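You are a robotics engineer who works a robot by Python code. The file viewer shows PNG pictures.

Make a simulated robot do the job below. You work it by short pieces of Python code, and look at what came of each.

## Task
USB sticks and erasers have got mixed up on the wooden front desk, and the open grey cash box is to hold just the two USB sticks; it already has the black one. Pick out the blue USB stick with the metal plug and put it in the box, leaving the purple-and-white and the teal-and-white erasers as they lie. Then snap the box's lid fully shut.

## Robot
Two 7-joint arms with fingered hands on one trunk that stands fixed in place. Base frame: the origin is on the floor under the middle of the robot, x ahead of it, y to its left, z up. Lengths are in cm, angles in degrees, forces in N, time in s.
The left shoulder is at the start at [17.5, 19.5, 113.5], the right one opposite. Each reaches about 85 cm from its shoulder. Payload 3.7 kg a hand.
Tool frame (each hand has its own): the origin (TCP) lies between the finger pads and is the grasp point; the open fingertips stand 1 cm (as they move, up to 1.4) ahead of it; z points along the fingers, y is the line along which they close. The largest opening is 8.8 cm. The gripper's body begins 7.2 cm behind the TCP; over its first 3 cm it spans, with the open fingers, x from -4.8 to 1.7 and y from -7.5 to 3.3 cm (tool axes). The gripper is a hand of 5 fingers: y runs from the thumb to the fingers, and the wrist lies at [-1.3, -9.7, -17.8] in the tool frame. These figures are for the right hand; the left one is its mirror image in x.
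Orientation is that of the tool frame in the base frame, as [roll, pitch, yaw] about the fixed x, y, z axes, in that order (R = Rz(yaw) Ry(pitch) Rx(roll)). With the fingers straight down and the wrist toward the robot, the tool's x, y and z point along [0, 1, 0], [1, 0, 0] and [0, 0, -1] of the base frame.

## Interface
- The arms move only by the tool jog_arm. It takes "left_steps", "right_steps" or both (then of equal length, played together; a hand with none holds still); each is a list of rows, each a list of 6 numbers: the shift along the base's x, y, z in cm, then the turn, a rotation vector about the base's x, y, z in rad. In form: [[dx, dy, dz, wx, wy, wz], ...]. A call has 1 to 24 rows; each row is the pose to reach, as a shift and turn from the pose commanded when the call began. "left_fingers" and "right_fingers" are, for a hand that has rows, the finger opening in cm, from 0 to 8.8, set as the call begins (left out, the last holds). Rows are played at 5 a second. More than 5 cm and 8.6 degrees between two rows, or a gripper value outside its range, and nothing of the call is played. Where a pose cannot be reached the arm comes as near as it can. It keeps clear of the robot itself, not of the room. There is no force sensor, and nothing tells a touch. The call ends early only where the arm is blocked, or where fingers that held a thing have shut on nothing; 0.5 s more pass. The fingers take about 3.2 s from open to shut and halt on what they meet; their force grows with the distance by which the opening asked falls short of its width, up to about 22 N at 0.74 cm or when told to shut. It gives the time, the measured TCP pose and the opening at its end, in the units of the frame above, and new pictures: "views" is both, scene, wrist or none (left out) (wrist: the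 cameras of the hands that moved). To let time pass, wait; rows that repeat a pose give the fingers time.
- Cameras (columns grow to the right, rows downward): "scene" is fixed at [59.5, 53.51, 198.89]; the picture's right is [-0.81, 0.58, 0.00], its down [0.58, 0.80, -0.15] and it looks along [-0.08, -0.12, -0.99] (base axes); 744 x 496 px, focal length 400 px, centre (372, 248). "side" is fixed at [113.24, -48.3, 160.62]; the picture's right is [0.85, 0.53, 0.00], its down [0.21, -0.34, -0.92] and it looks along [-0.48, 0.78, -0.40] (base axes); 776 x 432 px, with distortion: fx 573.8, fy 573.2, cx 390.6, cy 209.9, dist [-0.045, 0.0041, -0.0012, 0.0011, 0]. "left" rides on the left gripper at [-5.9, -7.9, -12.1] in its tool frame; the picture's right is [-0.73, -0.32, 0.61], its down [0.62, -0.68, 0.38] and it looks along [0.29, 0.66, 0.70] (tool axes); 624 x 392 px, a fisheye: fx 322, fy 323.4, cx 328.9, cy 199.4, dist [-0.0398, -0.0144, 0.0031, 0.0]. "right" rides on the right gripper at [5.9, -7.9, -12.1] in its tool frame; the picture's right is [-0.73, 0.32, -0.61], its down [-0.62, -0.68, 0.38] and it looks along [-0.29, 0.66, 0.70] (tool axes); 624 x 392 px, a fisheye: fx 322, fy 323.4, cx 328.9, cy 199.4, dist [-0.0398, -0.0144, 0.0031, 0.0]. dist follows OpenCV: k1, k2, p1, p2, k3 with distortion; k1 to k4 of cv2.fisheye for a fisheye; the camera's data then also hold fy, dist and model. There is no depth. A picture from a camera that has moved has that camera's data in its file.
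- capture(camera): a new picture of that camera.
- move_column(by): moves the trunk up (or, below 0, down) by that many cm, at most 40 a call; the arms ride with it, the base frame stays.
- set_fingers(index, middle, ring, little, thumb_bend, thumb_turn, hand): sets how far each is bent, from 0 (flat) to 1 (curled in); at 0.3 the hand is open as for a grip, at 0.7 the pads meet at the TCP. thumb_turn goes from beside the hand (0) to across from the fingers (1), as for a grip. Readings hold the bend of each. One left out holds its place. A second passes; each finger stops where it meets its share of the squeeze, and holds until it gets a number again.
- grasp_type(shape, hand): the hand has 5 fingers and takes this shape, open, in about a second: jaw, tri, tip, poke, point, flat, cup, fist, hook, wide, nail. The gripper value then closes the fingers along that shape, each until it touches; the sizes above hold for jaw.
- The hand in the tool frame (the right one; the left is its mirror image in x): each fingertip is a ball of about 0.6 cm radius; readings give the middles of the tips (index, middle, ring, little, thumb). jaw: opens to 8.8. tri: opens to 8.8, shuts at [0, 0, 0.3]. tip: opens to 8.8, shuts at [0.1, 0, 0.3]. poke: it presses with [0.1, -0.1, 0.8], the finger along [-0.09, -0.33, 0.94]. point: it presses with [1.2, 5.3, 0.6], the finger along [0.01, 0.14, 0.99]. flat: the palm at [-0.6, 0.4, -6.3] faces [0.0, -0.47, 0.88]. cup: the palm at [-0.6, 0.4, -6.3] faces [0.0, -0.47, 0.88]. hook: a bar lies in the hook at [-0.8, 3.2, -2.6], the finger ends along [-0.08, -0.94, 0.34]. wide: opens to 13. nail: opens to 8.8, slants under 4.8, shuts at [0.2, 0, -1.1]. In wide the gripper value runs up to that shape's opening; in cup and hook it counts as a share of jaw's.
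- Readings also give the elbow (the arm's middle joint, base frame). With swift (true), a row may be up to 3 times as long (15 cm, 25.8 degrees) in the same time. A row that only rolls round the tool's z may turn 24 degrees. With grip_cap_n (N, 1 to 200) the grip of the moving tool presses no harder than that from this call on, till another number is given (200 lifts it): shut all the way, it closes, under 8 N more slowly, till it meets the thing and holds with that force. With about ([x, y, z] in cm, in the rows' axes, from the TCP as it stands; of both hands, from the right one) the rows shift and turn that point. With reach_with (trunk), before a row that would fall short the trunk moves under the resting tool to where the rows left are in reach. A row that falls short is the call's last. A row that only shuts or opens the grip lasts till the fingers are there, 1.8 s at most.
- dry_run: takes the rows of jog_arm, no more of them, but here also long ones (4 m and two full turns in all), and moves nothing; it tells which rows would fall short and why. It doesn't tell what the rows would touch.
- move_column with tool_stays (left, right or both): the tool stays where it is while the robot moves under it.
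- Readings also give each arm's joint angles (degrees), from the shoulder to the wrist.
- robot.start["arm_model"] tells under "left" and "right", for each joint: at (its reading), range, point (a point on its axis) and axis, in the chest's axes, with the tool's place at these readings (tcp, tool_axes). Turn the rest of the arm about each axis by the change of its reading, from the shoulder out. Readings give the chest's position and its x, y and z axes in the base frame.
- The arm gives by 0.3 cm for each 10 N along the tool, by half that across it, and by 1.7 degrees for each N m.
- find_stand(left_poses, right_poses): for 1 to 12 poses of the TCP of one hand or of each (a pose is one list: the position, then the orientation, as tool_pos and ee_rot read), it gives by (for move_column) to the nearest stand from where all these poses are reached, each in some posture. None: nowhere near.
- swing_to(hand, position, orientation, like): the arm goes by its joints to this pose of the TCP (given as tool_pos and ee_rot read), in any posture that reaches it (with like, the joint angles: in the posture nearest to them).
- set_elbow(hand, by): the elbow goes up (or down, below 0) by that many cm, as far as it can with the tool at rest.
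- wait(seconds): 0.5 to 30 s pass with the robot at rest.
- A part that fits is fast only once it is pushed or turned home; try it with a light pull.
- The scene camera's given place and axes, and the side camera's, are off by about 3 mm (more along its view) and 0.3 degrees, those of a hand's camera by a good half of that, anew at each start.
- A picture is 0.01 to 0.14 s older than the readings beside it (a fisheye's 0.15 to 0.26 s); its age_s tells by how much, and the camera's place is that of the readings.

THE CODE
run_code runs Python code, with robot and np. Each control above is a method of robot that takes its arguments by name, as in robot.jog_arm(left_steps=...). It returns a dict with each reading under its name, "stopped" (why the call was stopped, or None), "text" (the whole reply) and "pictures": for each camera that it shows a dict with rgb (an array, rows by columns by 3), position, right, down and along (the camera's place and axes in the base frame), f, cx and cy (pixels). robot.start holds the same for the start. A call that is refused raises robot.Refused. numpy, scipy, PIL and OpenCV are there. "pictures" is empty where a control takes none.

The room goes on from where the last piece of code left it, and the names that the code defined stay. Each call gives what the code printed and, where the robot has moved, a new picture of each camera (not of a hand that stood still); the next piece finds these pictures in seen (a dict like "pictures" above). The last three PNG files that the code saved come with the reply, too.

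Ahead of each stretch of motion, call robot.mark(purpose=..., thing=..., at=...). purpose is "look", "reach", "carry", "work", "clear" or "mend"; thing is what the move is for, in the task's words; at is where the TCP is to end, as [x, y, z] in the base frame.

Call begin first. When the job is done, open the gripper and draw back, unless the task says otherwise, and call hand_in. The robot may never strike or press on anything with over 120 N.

Request:
begin()

```text
The code runs in /workdir/runs/start0.
time_s: 0.0
left_tool_pos: [34.81, 36.44, 131.36]
left_ee_rot: [-180.0, 0.0, 90.0]
left_gripper_width: 8.76
left_shape: jaw
left_bend: [0.3, 0.3, 0.3, 0.3, 0.3, 0.97]
left_fingertips: [[-0.48, 5.0, 0.17], [0.84, 5.01, 0.26], [2.22, 5.0, -0.06], [3.61, 4.79, -1.58], [-0.04, -4.94, 0.12]]
left_joint angles: [54.3, 104.2, 42.6, 112.2, 118.5, -114.7, 34.9]
left_elbow: [14.55, 51.25, 123.21]
right_tool_pos: [42.34, 8.44, 129.75]
right_ee_rot: [-180.0, -0.1, 90.0]
right_gripper_width: 8.77
right_shape: jaw
right_bend: [0.3, 0.3, 0.3, 0.3, 0.3, 0.97]
right_fingertips: [[0.49, 4.88, 0.22], [-0.9, 5.0, 0.28], [-2.25, 4.96, -0.02], [-3.58, 4.87, -1.65], [0.05, -4.93, 0.12]]
right_joint angles: [157.7, 6.6, -63.8, 99.9, 101.1, -115.2, 97.1]
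right_elbow: [41.31, -20.88, 136.82]
trunk travel left (down, up): [-15.8, 25.7]
chest position: [15.74, -0.08, 114.34]
chest axes: [[0.9055, 0.0, -0.4244], [0.0, 1.0, 0.0], [0.4244, 0.0, 0.9055]]
at 0 s; pictures: scene, right, left, side
```

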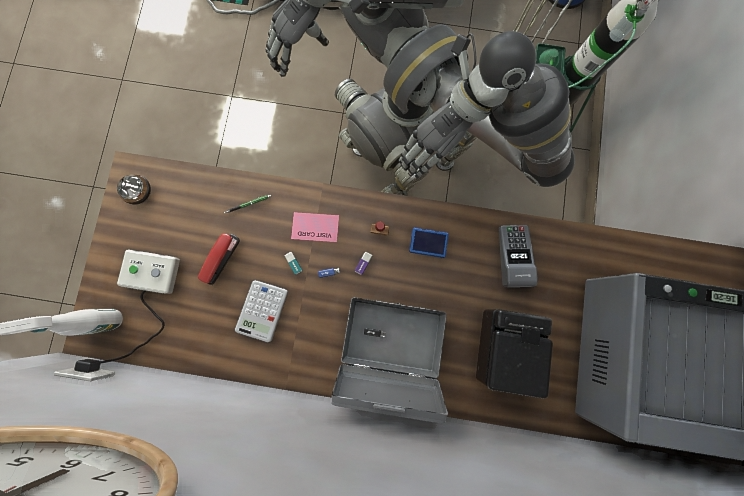

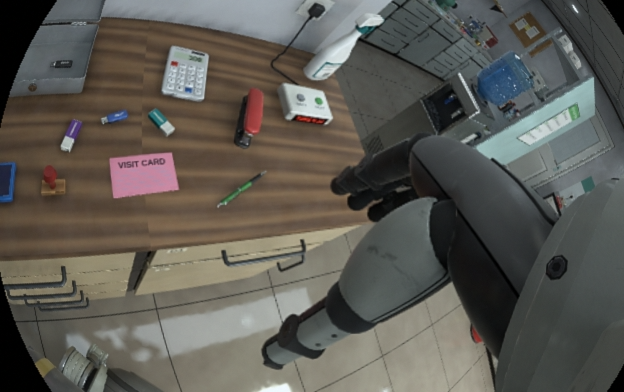

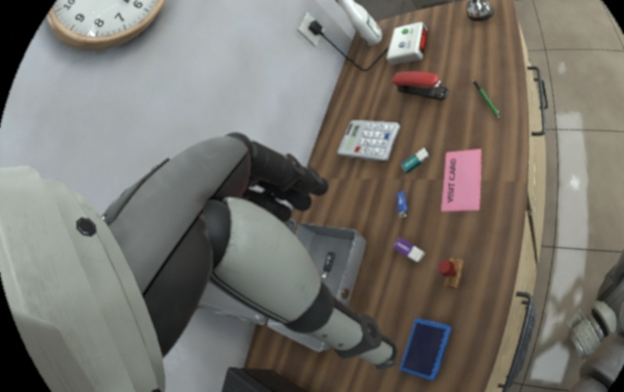

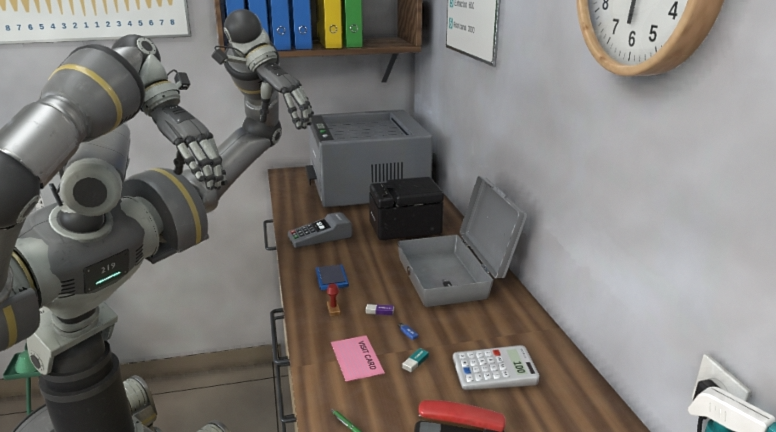

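```python
import numpy as np, cv2
from PIL import Image
S=robot.start
print(S.keys())
P=S['pictures']
for k,v in P.items():
    print(k,{a:(b if a!='rgb' else b.shape) for a,b in v.items()})
print(S['arm_model'])
def crop(pic,x0,y0,x1,y1,s,name,grid=True):
    im=pic['rgb'][y0:y1,x0:x1]
    im=cv2.resize(im,None,fx=s,fy=s,interpolation=cv2.INTER_CUBIC)
    im=np.ascontiguousarray(im)
    if grid:
        st=10 if (x1-x0)<160 else 20
        for x in range((x0//st+1)*st,x1,st):
            X=int((x-x0+0.5)*s); cv2.line(im,(X,0),(X,8),(255,255,0),1); cv2.putText(im,str(x),(X-12,20),cv2.FONT_HERSHEY_SIMPLEX,0.35,(255,255,0),1)
        for y in range((y0//st+1)*st,y1,st):
            Y=int((y-y0+0.5)*s); cv2.line(im,(0,Y),(8,Y),(255,255,0),1); cv2.putText(im,str(y),(10,Y+4),cv2.FONT_HERSHEY_SIMPLEX,0.35,(255,255,0),1)
    Image.fromarray(im).save(name)
crop(P['scene'],270,210,470,440,5,'a.png')
crop(P['side'],340,160,560,400,5,'b.png')
crop(P['right'],0,0,220,220,5,'c.png')
```

```text
dict_keys(['stopped', 'text', 'time_s', 'left_tool_pos', 'left_ee_rot', 'left_gripper_width', 'left_shape', 'left_bend', 'left_fingertips', 'left_joint angles', 'left_elbow', 'right_tool_pos', 'right_ee_rot', 'right_gripper_width', 'right_shape', 'right_bend', 'right_fingertips', 'right_joint angles', 'right_elbow', 'trunk travel left (down, up)', 'chest position', 'chest axes', 'pictures', 'arm_model'])
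scene {'position': array([ 59.5 ,  53.51, 198.89]), 'right': array([-0.8127,  0.5826,  0.    ]), 'down': array([ 0.5765,  0.8041, -0.1452]), 'along': array([-0.0846, -0.118 , -0.9894]), 'f': 400.2, 'cx': 372.0, 'cy': 248.0, 'age_s': 0.034, 'rgb': (496, 744, 3)}
right {'position': array([ 34.48,  14.24, 141.83]), 'right': array([ 0.3233, -0.7266,  0.6062]), 'down': array([-0.6816, -0.6233, -0.3835]), 'along': array([ 0.6565, -0.2891, -0.6967]), 'f': 322.0, 'cx': 328.9, 'cy': 199.4, 'fy': 323.4, 'dist': array([-0.0398, -0.0144,  0.0031,  0.    ]), 'model': 'fisheye', 'age_s': 0.254, 'rgb': (392, 624, 3)}
left {'position': array([ 26.82,  30.54, 143.44]), 'right': array([-0.3239, -0.7259, -0.6067]), 'down': array([-0.6811,  0.624 , -0.383 ]), 'along': array([ 0.6567,  0.2892, -0.6966]), 'f': 322.0, 'cx': 328.9, 'cy': 199.4, 'fy': 323.4, 'dist': array([-0.0398, -0.0144,  0.0031,  0.    ]), 'model': 'fisheye', 'age_s': 0.157, 'rgb': (392, 624, 3)}
side {'position': array([113.24, -48.3 , 160.62]), 'right': array([0.8503, 0.5262, 0.    ]), 'down': array([ 0.2081, -0.3363, -0.9185]), 'along': array([-0.4833,  0.781 , -0.3954]), 'f': 573.8, 'cx': 390.6, 'cy': 209.9, 'fy': 573.2, 'dist': array([-0.045 ,  0.0041, -0.0012,  0.0011,  0.    ]), 'model': 'radial', 'age_s': 0.044, 'rgb': (432, 776, 3)}
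{'left': {'at': [54.35, 104.23, 42.59, 112.17, 118.49, -114.69, 34.88], 'range': [[-66.0, 170.0], [-23.0, 147.0], [-147.0, 147.0], [2.0, 144.0], [-164.0, 164.0], [-115.0, 115.0], [-172.0, 172.0]], 'point': [[2.0, 12.5, 0.0], [2.0, 19.5, 0.0], [0.01, 29.18, 1.43], [-4.96, 51.26, 7.71], [-5.84, 48.65, 17.61], [-6.27, 37.8, 35.45], [-1.41, 37.8, 32.88]], 'axis': [[0.0, -1.0, 0.0], [0.5829, 0.0, 0.8126], [0.1998, -0.9693, -0.1433], [0.9743, 0.181, 0.134], [0.0209, 0.5198, -0.8541], [-0.2677, -0.8201, -0.5057], [-0.8839, 0.0001, 0.4676]], 'slides': [False, False, False, False, False, False, False], 'tcp': [10.05, 36.54, 23.47], 'tool_axes': [[0.0003, 1.0, 0.0003], [0.9054, -0.0004, 0.4245], [0.4245, 0.0002, -0.9054]]}, 'right': {'at': [157.74, 6.6, -63.84, 99.91, 101.08, -115.17, 97.09], 'range': [[-66.0, 170.0], [-23.0, 147.0], [-147.0, 147.0], [2.0, 144.0], [-164.0, 164.0], [-115.0, 115.0], [-172.0, 172.0]], 'point': [[2.0, -12.5, 0.0], [2.0, -19.5, 0.0], [5.76, -20.65, 9.18], [13.42, -20.65, 31.38], [10.13, -11.7, 35.22], [1.18, 7.06, 37.32], [6.04, 7.06, 34.74]], 'axis': [[0.0, -1.0, 0.0], [0.9255, 0.0, -0.3788], [0.3763, -0.1149, 0.9193], [-0.8499, -0.4379, 0.2931], [-0.4282, 0.8981, 0.1003], [0.4648, 0.1237, 0.8768], [0.8835, 0.0001, -0.4684]], 'slides': [False, False, False, False, False, False, False], 'tcp': [17.5, 8.32, 25.31], 'tool_axes': [[-0.0001, 1.0, -0.0001], [0.9058, 0.0002, 0.4238], [0.4238, 0.0, -0.9058]]}}
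at 0 s; pictures: a.png, b.png, c.png
```

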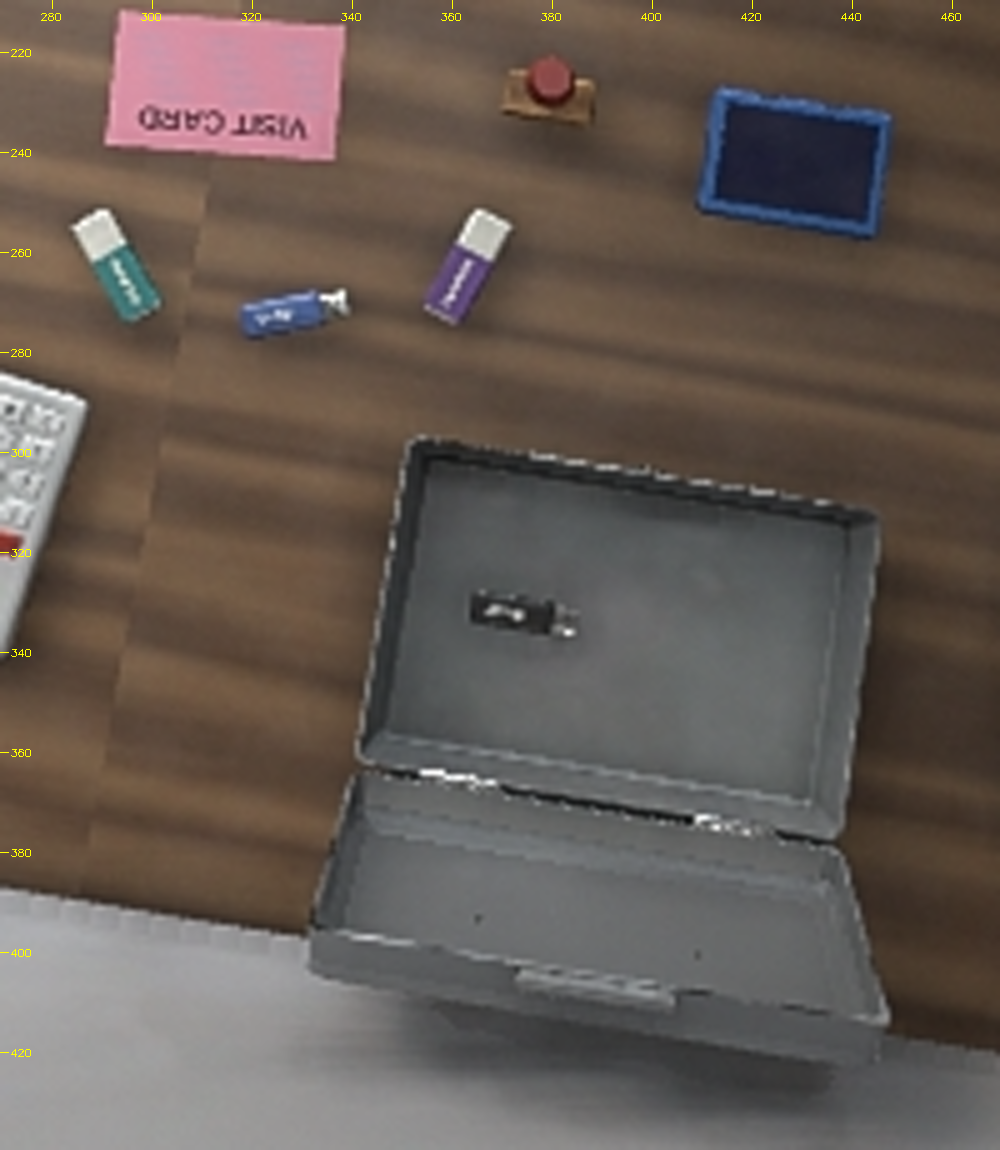

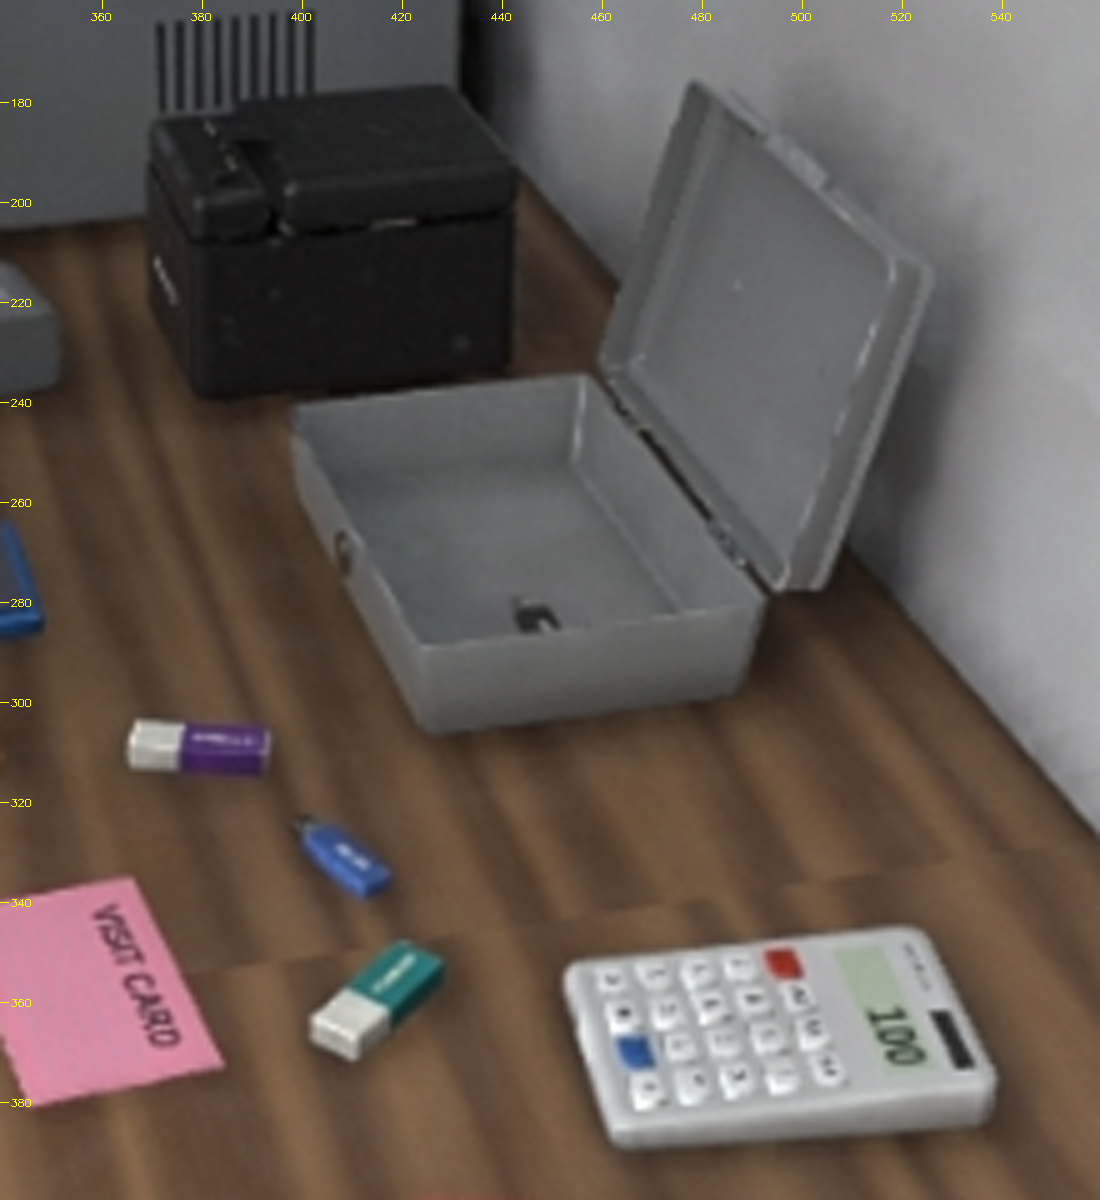

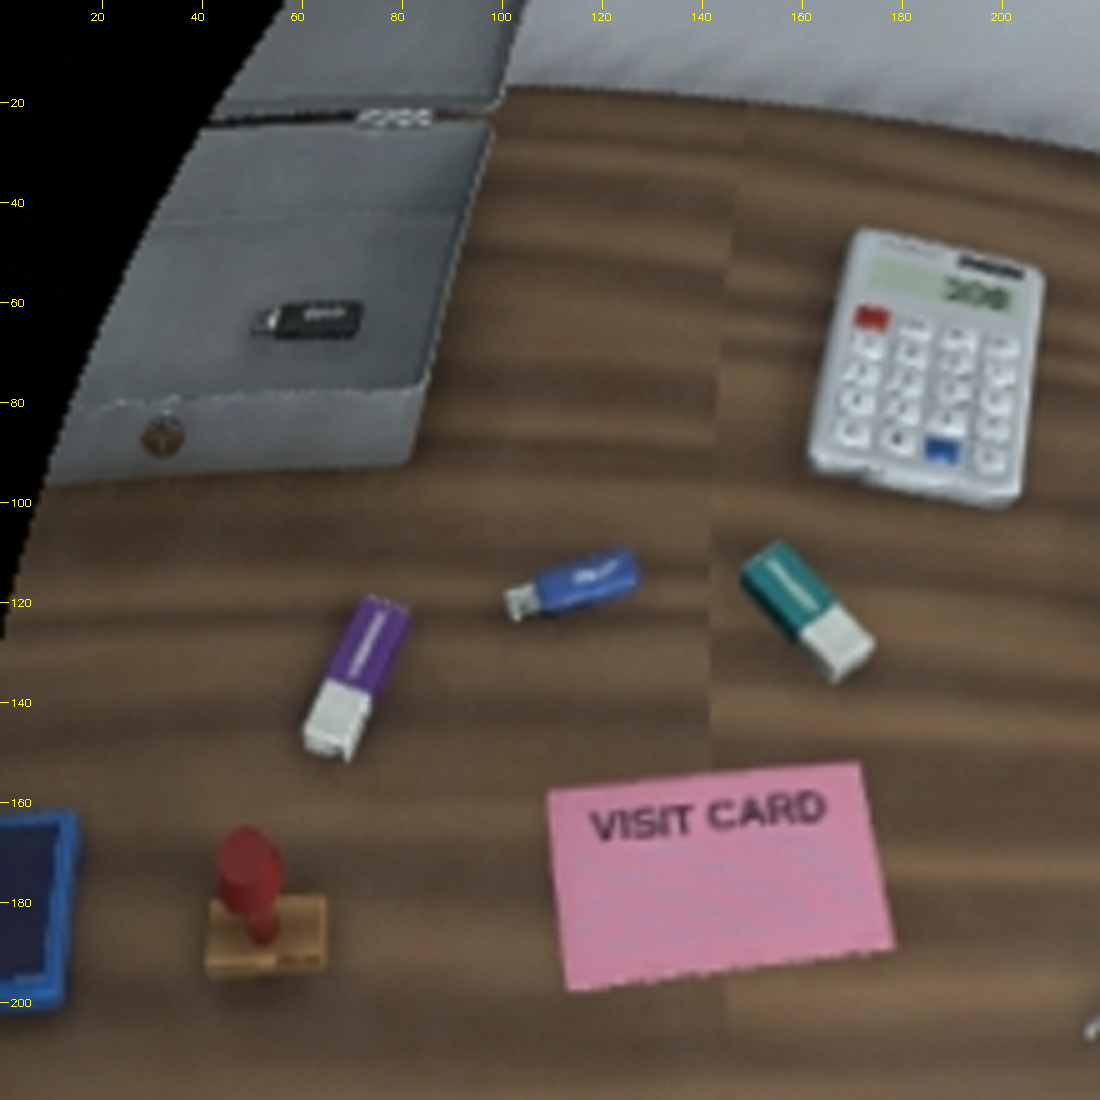

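```python
def Kmat(p): return np.array([[p['f'],0,p['cx']],[0,p.get('fy',p['f']),p['cy']],[0,0,1.]])
def Rc(p): return np.stack([p['right'],p['down'],p['along']],1)
def ray(p,u,v):
    pt=np.array([[[u,v]]],float)
    if p.get('model')=='fisheye': n=cv2.fisheye.undistortPoints(pt,Kmat(p),np.array(p['dist'],float))[0,0]
    elif 'dist' in p: n=cv2.undistortPoints(pt,Kmat(p),np.array(p['dist'],float))[0,0]
    else: n=np.array([(u-p['cx'])/p['f'],(v-p['cy'])/p['f']])
    d=Rc(p)@np.array([n[0],n[1],1]); return np.array(p['position'],float),d/np.linalg.norm(d)
def proj(p,X):
    X=np.atleast_2d(np.array(X,float)); c=(X-p['position'])@Rc(p)
    if p.get('model')=='fisheye':
        r=np.hypot(c[:,0],c[:,1]); th=np.arctan2(r,c[:,2]); k=p['dist']
        td=th*(1+k[0]*th**2+k[1]*th**4+k[2]*th**6+k[3]*th**8)
        return np.stack([p['cx']+p['f']*td*c[:,0]/r,p['cy']+p['fy']*td*c[:,1]/r],1)
    d=np.array(p.get('dist',np.zeros(5)),float)
    return cv2.projectPoints(c,np.zeros(3),np.zeros(3),Kmat(p),d)[0][:,0]
def tri(obs):
    A=np.zeros((3,3));b=np.zeros(3)
    for p,u,v in obs:
        o,d=ray(p,u,v);M=np.eye(3)-np.outer(d,d);A+=M;b+=M@o
    X=np.linalg.solve(A,b)
    return X.round(2),[ (proj(p,X)[0]-[u,v]).round(1).tolist() for p,u,v in obs]
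def onz(p,u,v,z):
    o,d=ray(p,u,v); return o+d*(z-o[2])/d[2]
A=lambda x,y:(P['scene'],270+x/5-.5,210+y/5-.5)
B=lambda x,y:(P['side'],340+x/5-.5,160+y/5-.5)
C=lambda x,y:(P['right'],x/5-.5,y/5-.5)
print('card1',tri([A(105,145),B(226,1066),C(861,762)]))
print('card2',tri([A(335,160),B(133,877),C(547,791)]))
print('stick label',tri([A(275,316),B(352,857),C(595,574)]))
print('box FR top',tri([A(410,437),B(420,648),C(428,385)]))
print('box BR top',tri([A(357,760),B(765,600),C(494,124)]))
print('box FL top',tri([A(880,512),B(291,407)]))
print('box BL top',tri([A(840,838),B(588,375)]))
print('lid R top rim',tri([A(312,932),B(897,260)]))
print('lid L top rim',tri([A(889,1020),B(692,82)]))
print('lid R top back',tri([A(310,972),B(933,270)]))
print('lid R bot rim',tri([A(353,775),B(778,588)]))
print('lid L bot rim',tri([A(842,848),B(600,362)]))
crop(P['left'],270,130,500,360,5,'c.png')
```

```text
card1 (array([66.67, 25.25, 89.63]), [[1.0, -0.3], [1.2, -0.2], [1.1, 0.4]])
card2 (array([56.87, 33.39, 89.65]), [[0.8, -0.1], [0.8, -0.3], [1.1, 0.5]])
stick label (array([64.39, 38.64, 90.3 ]), [[1.0, -0.3], [0.9, -0.3], [1.1, 0.4]])
box FR top (array([62.2 , 48.36, 94.8 ]), [[0.4, -0.4], [1.0, -0.6], [0.3, 0.8]])
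box BR top (array([73.6 , 60.03, 94.83]), [[0.8, -0.6], [0.9, -0.2], [0.4, 0.1]])
box FL top (array([44.92, 65.59, 94.73]), [[-0.0, 0.0], [-0.0, -0.0]])
box BL top (array([56.27, 77.3 , 94.64]), [[0.1, -0.2], [0.2, -0.0]])
lid R top rim (array([ 77.  ,  63.6 , 111.09]), [[0.5, -0.8], [0.9, -0.2]])
lid L top rim (array([ 59.58,  80.76, 110.68]), [[-0.0, 0.0], [-0.0, -0.0]])
lid R top back (array([ 78.17,  64.98, 110.36]), [[0.4, -0.6], [0.7, -0.1]])
lid R bot rim (array([74.1 , 60.38, 95.41]), [[0.5, -1.0], [1.2, -0.1]])
lid L bot rim (array([56.62, 77.65, 95.34]), [[-0.1, 0.3], [-0.3, -0.0]])
at 0 s; pictures: c.png
```

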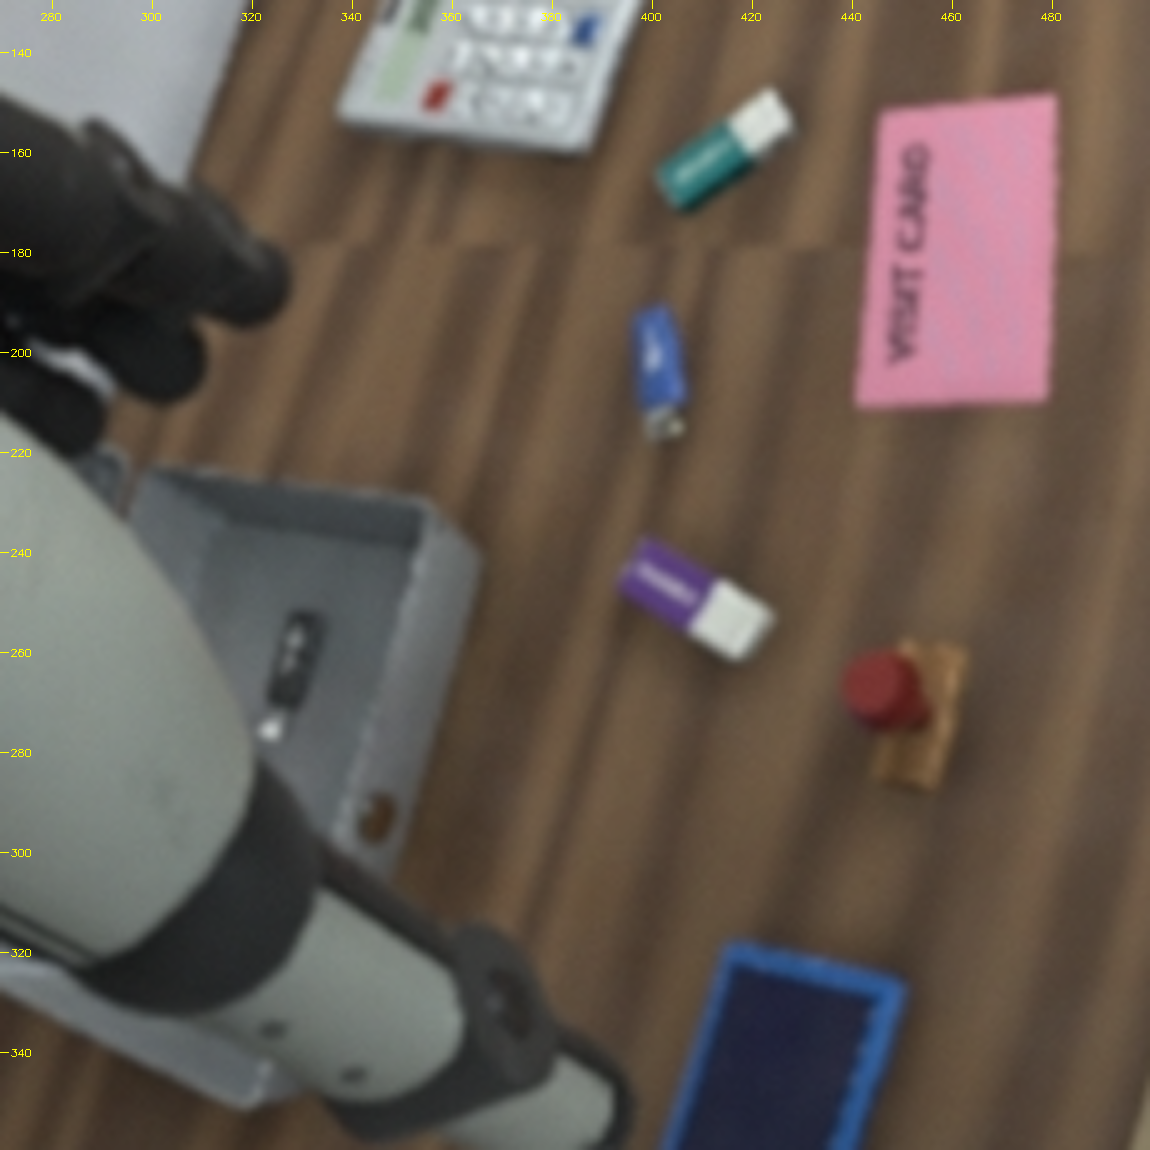

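```python
D=lambda x,y:(P['left'],270+x/5-.5,130+y/5-.5)
from scipy.optimize import least_squares
from scipy.spatial.transform import Rotation as Rot
def card_corners(p,box):
    x0,y0,x1,y1=box
    im=cv2.resize(p['rgb'][y0:y1,x0:x1].astype(np.float32),None,fx=8,fy=8,interpolation=cv2.INTER_CUBIC)
    v=im[...,0]+im[...,2]
    pink=(im[...,0]-im[...,1]>35)&(im[...,2]>im[...,1]+10)
    hi=np.median(v[pink]); lo=np.median(v[~pink])
    m=((v>(hi+lo)/2)).astype(np.uint8)
    cs,_=cv2.findContours(m,cv2.RETR_EXTERNAL,cv2.CHAIN_APPROX_NONE)
    c=max(cs,key=cv2.contourArea)
    ap=cv2.approxPolyDP(c,20,True)[:,0].astype(float); c=c[:,0].astype(float)
    assert len(ap)==4,ap
    L=[]
    for i in range(4):
        a,b=ap[i],ap[(i+1)%4];d=(b-a);l=np.linalg.norm(d);d/=l;n=np.array([-d[1],d[0]])
        t=(c-a)@d;s=(c-a)@n;q=c[(t>.1*l)&(t<.9*l)&(abs(s)<14)]
        m0=q.mean(0);n=np.linalg.svd(q-m0)[2][1];L.append((n,n@m0))
    out=[]
    for i in range(4):
        X=np.linalg.solve([L[i-1][0],L[i][0]],[L[i-1][1],L[i][1]]);out.append((X+.5)/8-.5+[x0,y0])
    return np.array(out)
boxes={'scene':(285,205,345,248),'side':(325,330,392,388),'right':(100,145,186,204),'left':(434,142,490,218)}
cc={}
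for k in boxes:
    q=card_corners(P[k],boxes[k]);W=np.array([onz(P[k],*x,89.65) for x in q]);c0=W.mean(0)
    o=np.argsort(np.arctan2(W[:,1]-c0[1],W[:,0]-c0[0])%(2*np.pi));cc[k]=q[o];print(k,W[o].round(2).tolist())
for i in range(4): print(tri([(P[k],*cc[k][i]) for k in cc]))
print('stick label',tri([A(275,316),B(352,857),C(595,574),D(654,350)]))
print('box FR top',tri([A(410,437),B(420,648),C(428,385),D(430,497)]))
print('stamp top',tri([A(551,80),C(248,855),D(875,688)]))
crop(P['scene'],310,258,346,286,25,'a.png')
crop(P['side'],392,316,426,346,25,'b.png')
crop(P['right'],96,102,134,130,25,'c.png')
```

```text
scene [[57.2, 33.22, 89.65], [52.3, 27.46, 89.65], [62.06, 19.31, 89.65], [66.87, 25.17, 89.65]]
side [[56.76, 33.15, 89.65], [51.88, 27.37, 89.65], [61.54, 19.2, 89.65], [66.46, 25.02, 89.65]]
right [[56.76, 33.58, 89.65], [51.85, 27.79, 89.65], [61.55, 19.65, 89.65], [66.52, 25.58, 89.65]]
left [[56.49, 33.24, 89.65], [51.55, 27.37, 89.65], [61.26, 19.15, 89.65], [66.22, 25.08, 89.65]]
(array([56.82, 33.33, 89.54]), [[1.4, -0.4], [0.7, 0.1], [1.1, 0.9], [-1.1, -0.7]])
(array([51.91, 27.52, 89.51]), [[1.3, -0.5], [0.6, 0.2], [1.3, 1.1], [-1.6, -0.6]])
(array([61.64, 19.33, 89.52]), [[1.4, -0.7], [0.9, 0.4], [1.4, 1.0], [-1.7, -0.3]])
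(array([66.54, 25.23, 89.55]), [[1.2, -0.4], [1.0, -0.1], [1.3, 1.3], [-1.3, -0.2]])
stick label (array([64.34, 38.64, 90.19]), [[1.2, -0.4], [0.7, 0.0], [0.8, 0.9], [-0.9, -0.6]])
box FR top (array([62.18, 48.37, 94.77]), [[0.5, -0.4], [1.0, -0.5], [0.2, 1.0], [-0.2, -0.2]])
stamp top (array([45.22, 37.68, 95.25]), [[1.3, 0.1], [0.5, 1.6], [-1.3, -1.9]])
at 0 s; pictures: a.png, b.png, c.png
```

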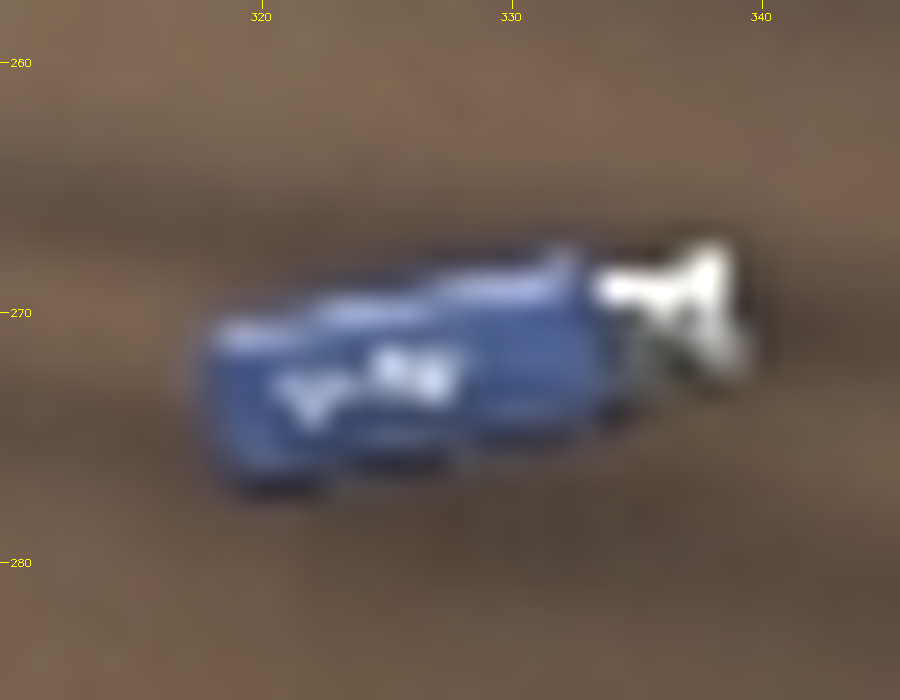

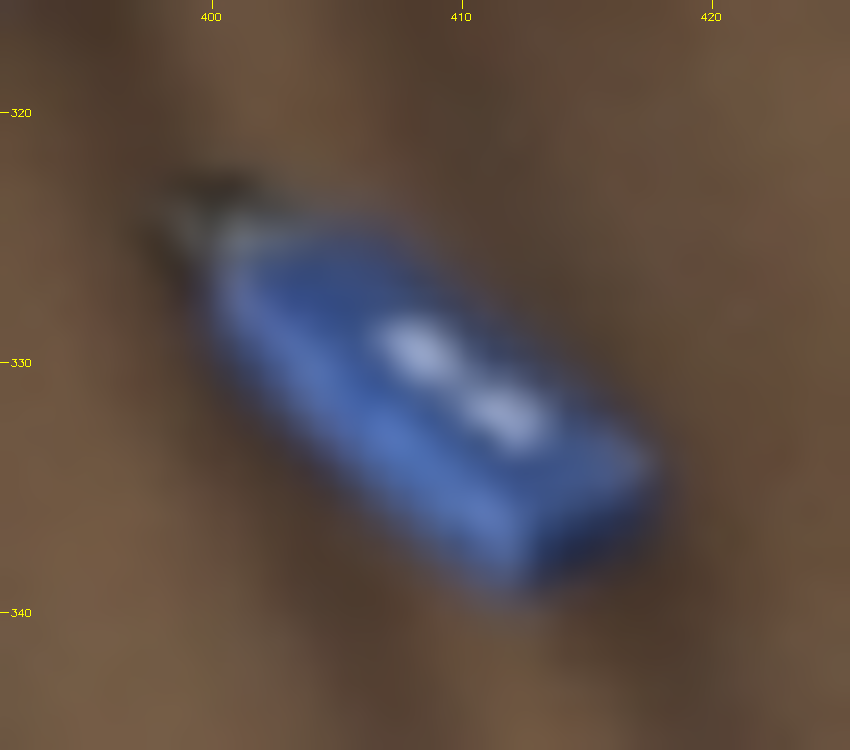

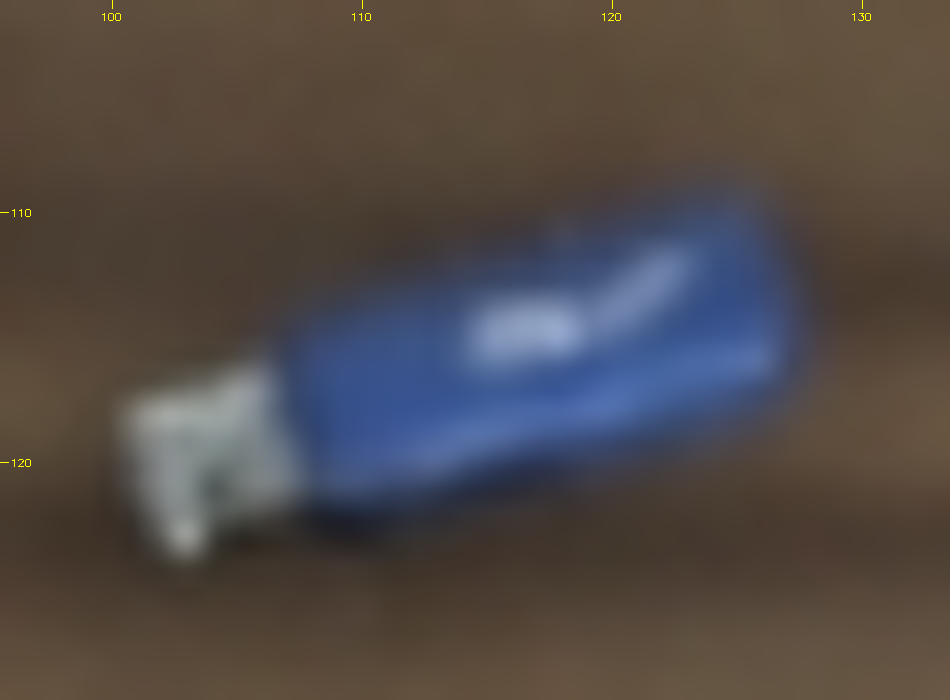

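```python
ZT=89.5
def blue(p,c,rad=16):
    u,v=proj(p,c)[0];x0,y0=max(0,int(u-rad)),max(0,int(v-rad))
    im=cv2.resize(p['rgb'][y0:y0+2*rad,x0:x0+2*rad].astype(np.float32),None,fx=8,fy=8,interpolation=cv2.INTER_CUBIC)
    m=(im[...,2]-im[...,0]>12).astype(np.uint8)
    cs,_=cv2.findContours(m,cv2.RETR_EXTERNAL,cv2.CHAIN_APPROX_NONE);c=max(cs,key=cv2.contourArea)[:,0]
    q=(c+.5)/8-.5+[x0,y0]
    W=np.array([onz(p,*x,ZT+.4)[:2] for x in q]).astype(np.float32)
    return cv2.minAreaRect(W)
for k in P: print(k,blue(P[k],[64.3,38.6,90]))
for n,(x,y) in dict(teal0=(90,215),teal1=(143,313),pur0=(493,217),pur1=(441,316),calc=(88,400),blk0=(472,608),blk1=(578,624),wall0=(0,888),wall1=(1000,1052),plug=(347,300)).items():
    print(n,onz(*A(x,y),ZT+(0 if 'wall' in n else .8)).round(1))
def Rt(y_az,tilt=0):
    # tool z down, tool y at azimuth y_az; tilt>0 leans fingers toward +y(tool)
    R=Rot.from_euler('xyz',[180,0,90+y_az],degrees=True)
    return R*Rot.from_euler('x',-tilt,degrees=True)
def eul(R): return R.as_euler('xyz',degrees=True).round(2).tolist()
print(Rt(0).as_matrix().round(2),Rt(0,30).as_matrix().round(2))
for az in [66,45]:
    print(az,robot.find_stand(left_poses=[[64.2,38.7,90]+eul(Rt(az)),[64.2,38.7,100]+eul(Rt(az)),[57,64,91]+eul(Rt(az)),[57,64,100]+eul(Rt(az))])['text'])
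```

```text
scene ((64.24031829833984, 38.6320686340332), (2.0625338554382324, 4.6969451904296875), 64.55548858642578)
right ((63.913055419921875, 39.01657485961914), (2.3414511680603027, 4.921160697937012), 63.72318649291992)
left ((63.824188232421875, 38.630794525146484), (2.3232851028442383, 4.845717430114746), 65.88829803466797)
side ((63.78211975097656, 38.588050842285156), (2.4652299880981445, 5.494277477264404), 64.9245834350586)
teal0 [69.7 28.1 90.3]
teal1 [70.4 34.2 90.3]
pur0 [51.9 41.  90.3]
pur1 [57.3 43.8 90.3]
calc [75.5 36.4 90.3]
blk0 [65.  57.5 90.3]
blk1 [60.9 61.4 90.3]
wall0 [93.6 54.8 89.5]
wall1 [55.9 91.9 89.5]
plug [61.  40.1 90.3]
[[ 0.  1.  0.]
 [ 1. -0. -0.]
 [ 0.  0. -1.]] [[ 0.    0.87  0.5 ]
 [ 1.   -0.   -0.  ]
 [ 0.    0.5  -0.87]]
66 by: 0.0
45 by: 0.0
at 0 s; pictures: scene, side
```

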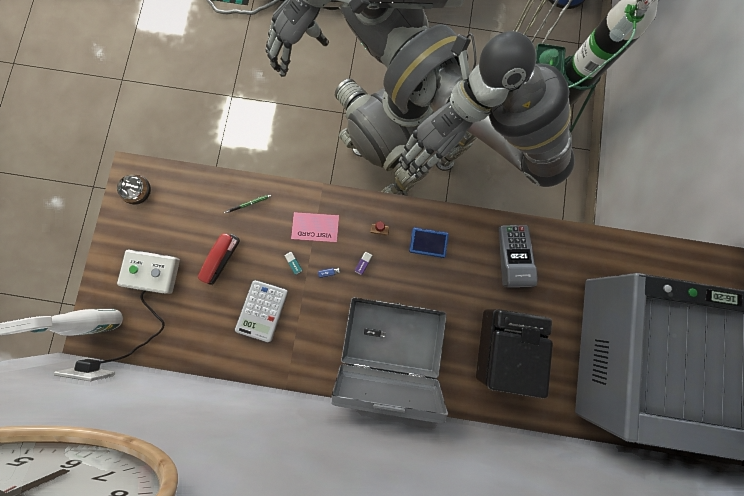

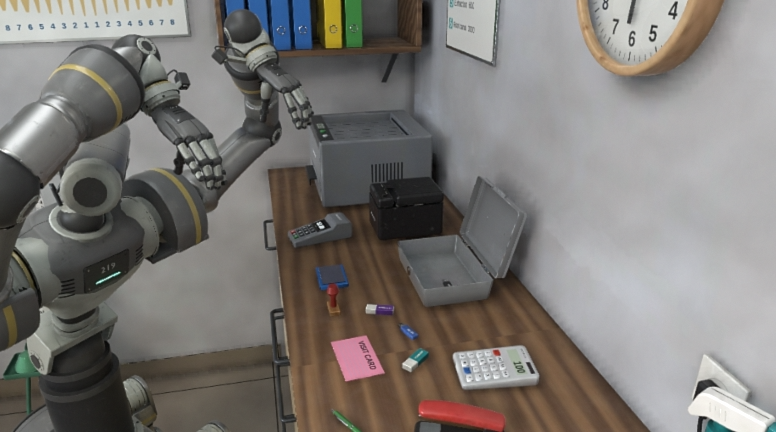

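```python
from scipy.spatial.transform import Slerp
from scipy.interpolate import PchipInterpolator
cur={'p':np.array(S['left_tool_pos']),'R':Rot.from_euler('xyz',S['left_ee_rot'],degrees=True)}
def torows(poses,base=None):
    b=base or cur
    return [list(np.round(np.array(p)-b['p'],3))+list(np.round((R*b['R'].inv()).as_rotvec(),5)) for p,R in poses]
def path(wps,n,base=None,ease=True):
    b=base or cur
    ps=np.array([b['p']]+[w[0] for w in wps],float);Rs=Rot.concatenate([b['R']]+[w[1] for w in wps])
    d=[max(np.linalg.norm(ps[i+1]-ps[i])/5,np.degrees((Rs[i+1]*Rs[i].inv()).magnitude())/8.6,1e-3) for i in range(len(wps))]
    s=np.r_[0,np.cumsum(d)];s/=s[-1]
    t=np.arange(1,n+1)/n
    if ease: t=0.45*t+0.55*(3*t**2-2*t**3)
    t=np.clip(t,0,1)
    f=PchipInterpolator(s,ps);g=Slerp(s,Rs)
    return [(f(x),g(x)) for x in t]
def steps(poses):
    q=[(cur['p'],cur['R'])]+poses
    return max(np.linalg.norm(np.array(q[i+1][0])-q[i][0]) for i in range(len(poses))),max(np.degrees((q[i+1][1]*q[i][1].inv()).magnitude()) for i in range(len(poses)))
def show(r):
    for k in ['stopped','time_s','left_tool_pos','left_ee_rot','left_gripper_width','left_shape','left_bend','left_fingertips','left_joint angles','left_elbow','chest position']:
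        print(k,r.get(k))
def go(poses,**kw):
    global last
    r=robot.jog_arm(left_steps=[[float(x) for x in row] for row in torows(poses)],**kw);last=r
    if r['stopped'] is None: cur['p'],cur['R']=np.array(poses[-1][0],float),poses[-1][1]
    else:
        print(r['text']);cur['p'],cur['R']=np.array(r['left_tool_pos']),Rot.from_euler('xyz',r['left_ee_rot'],degrees=True)
    show(r);return r
def dry(poses):
    r=robot.dry_run(left_steps=[[float(x) for x in row] for row in torows(poses)]);print(r['text']);return r
G=np.array([63.85,38.8])
pp=path([([60,38.5,105],Rt(58)),([*G,94],Rt(65))],16)
print(steps(pp))
dry(pp+[([*G,89.5],Rt(65)),([*G,100],Rt(65)),([55.5,64,100],Rt(50)),([55.5,64,90.5],Rt(50))])
```

```text
(np.float64(3.7945514095351123), np.float64(6.076796174692276))
every row is in reach
left fingertips at the last pose, as now bent (base frame): [[59.0, 67.5, 90.3], [58.0, 68.5, 90.2], [56.9, 69.4, 90.5], [55.8, 70.1, 92.1], [52.3, 60.3, 90.4]]
at 0 s; pictures: scene, side
```

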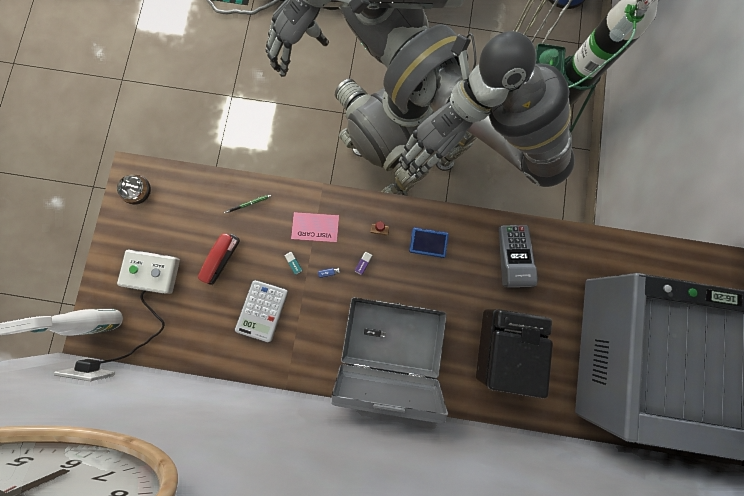

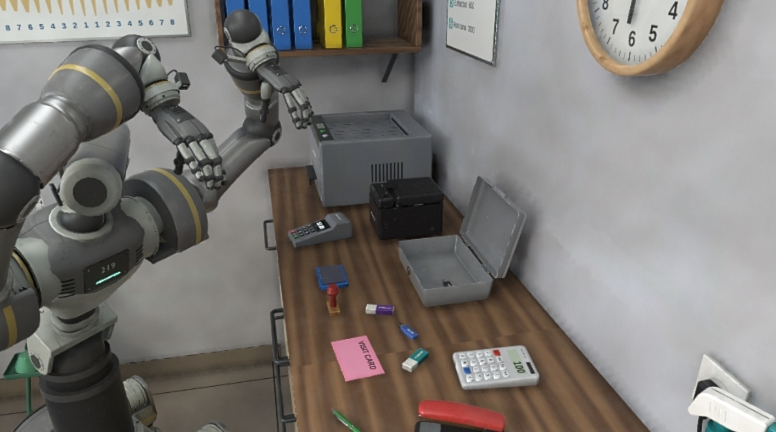

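```python
robot.mark(purpose='reach',thing='blue USB stick',at=[63.85,38.8,89.9])
r=robot.grasp_type(shape='nail',hand='left');show(r)
r=go(pp,left_fingers=3.0)
```

```text
stopped None
time_s 0.9
left_tool_pos [34.8, 36.43, 131.37]
left_ee_rot [-180.0, 0.0, 90.0]
left_gripper_width 8.81
left_shape nail
left_bend [0.31, 0.9, 0.92, 0.92, 0.33, 0.97]
left_fingertips [[0.01, 4.92, 0.23], [0.68, -0.31, -3.56], [2.14, -0.71, -4.15], [3.08, -0.71, -4.73], [-0.04, -4.94, 0.12]]
left_joint angles [54.4, 104.2, 42.6, 112.2, 118.5, -114.7, 34.9]
left_elbow [14.55, 51.25, 123.21]
chest position [15.74, -0.08, 114.34]
stopped None
time_s 4.6
left_tool_pos [63.86, 38.96, 94.01]
left_ee_rot [-179.8, 0.2, 154.8]
left_gripper_width 2.97
left_shape nail
left_bend [0.66, 0.93, 0.95, 0.96, 0.49, 1.0]
left_fingertips [[-0.08, 2.04, -0.96], [0.75, -0.32, -3.97], [2.11, -0.62, -4.64], [3.07, -0.74, -5.2], [-0.21, -2.11, -1.12]]
left_joint angles [-18.6, 132.5, 22.1, 108.0, 73.8, -68.0, 119.3]
left_elbow [36.03, 43.45, 128.36]
chest position [15.8, -0.04, 114.35]
at 5 s; pictures: scene, left, side
```

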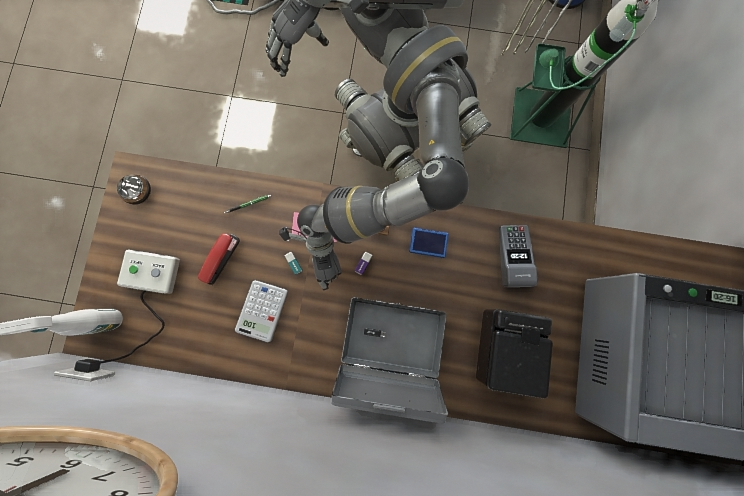

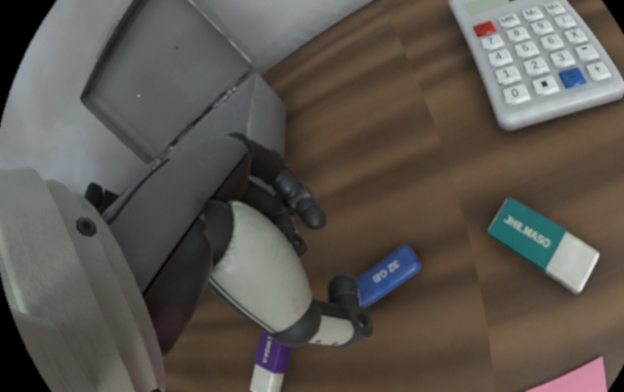

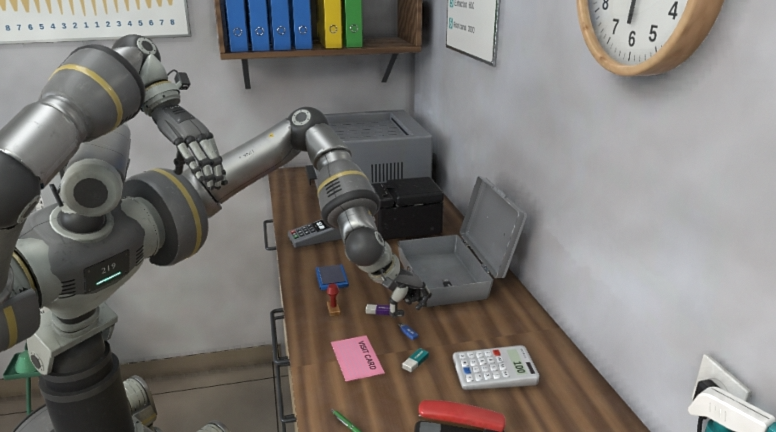

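```python
L1=seen['left'];S1=seen['side']
print({a:b for a,b in L1.items() if a!='rgb'})
def overlay(p,pts,box,s,name,lines=()):
    x0,y0,x1,y1=box
    im=np.ascontiguousarray(cv2.resize(p['rgb'][y0:y1,x0:x1],None,fx=s,fy=s,interpolation=cv2.INTER_CUBIC))
    f=lambda X:((proj(p,X)-[x0,y0]+.5)*s).astype(int)
    if len(pts):
        for q in f(pts): cv2.circle(im,tuple(int(t) for t in q),3,(255,0,0),-1)
    for l in lines: cv2.polylines(im,[f(l).astype(np.int32)],False,(0,255,0),1)
    Image.fromarray(im).save(name)
def tips(r):
    R=Rot.from_euler('xyz',r['left_ee_rot'],degrees=True);return R.apply(r['left_fingertips'])+r['left_tool_pos']
def stickbox(c,az,l=4.3,w=1.8,h=.8):
    n=np.array([np.cos(np.radians(az)),np.sin(np.radians(az)),0]);a=np.array([-n[1],n[0],0]);c=np.array([*c,ZT])
    ring=np.array([c+a*i*l/2+n*j*w/2 for i,j in [(1,1),(1,-1),(-1,-1),(-1,1),(1,1)]]);return [ring,ring+[0,0,h]]
overlay(L1,tips(last),(280,180,440,350),6,'a.png',stickbox([63.95,38.75],65))
overlay(S1,tips(last),(360,270,450,350),11,'b.png',stickbox([63.95,38.75],65))
crop(L1,60,0,300,200,4,'c.png')
print(tri([(L1,602.5,356.5)]+[(P[k],*cc[k][3]) for k in cc]))
print(onz(L1,602.5,356.5,ZT))
print(tri([(L1,386,271.5),A(275,316),B(352,857),C(595,574),D(654,350)]))
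```

```text
{'position': array([ 65.76,  29.26, 106.1 ]), 'right': array([ 0.5201, -0.6028, -0.6051]), 'down': array([-0.8539, -0.3517, -0.3837]), 'along': array([ 0.0185,  0.7162, -0.6976]), 'f': 322.0, 'cx': 328.9, 'cy': 199.4, 'fy': 323.4, 'dist': array([-0.0398, -0.0144,  0.0031,  0.    ]), 'model': 'fisheye', 'age_s': 0.174}
(array([66.49, 25.24, 89.58]), [[1.9, -2.9], [1.3, -0.5], [0.7, -0.3], [1.1, 1.4], [-1.2, -0.1]])
[66.32856492 25.23229721 89.5       ]
(array([64.33, 38.63, 90.18]), [[-0.2, -0.9], [1.2, -0.4], [0.6, 0.1], [0.8, 1.0], [-0.9, -0.6]])
at 5 s; pictures: a.png, b.png, c.png
```

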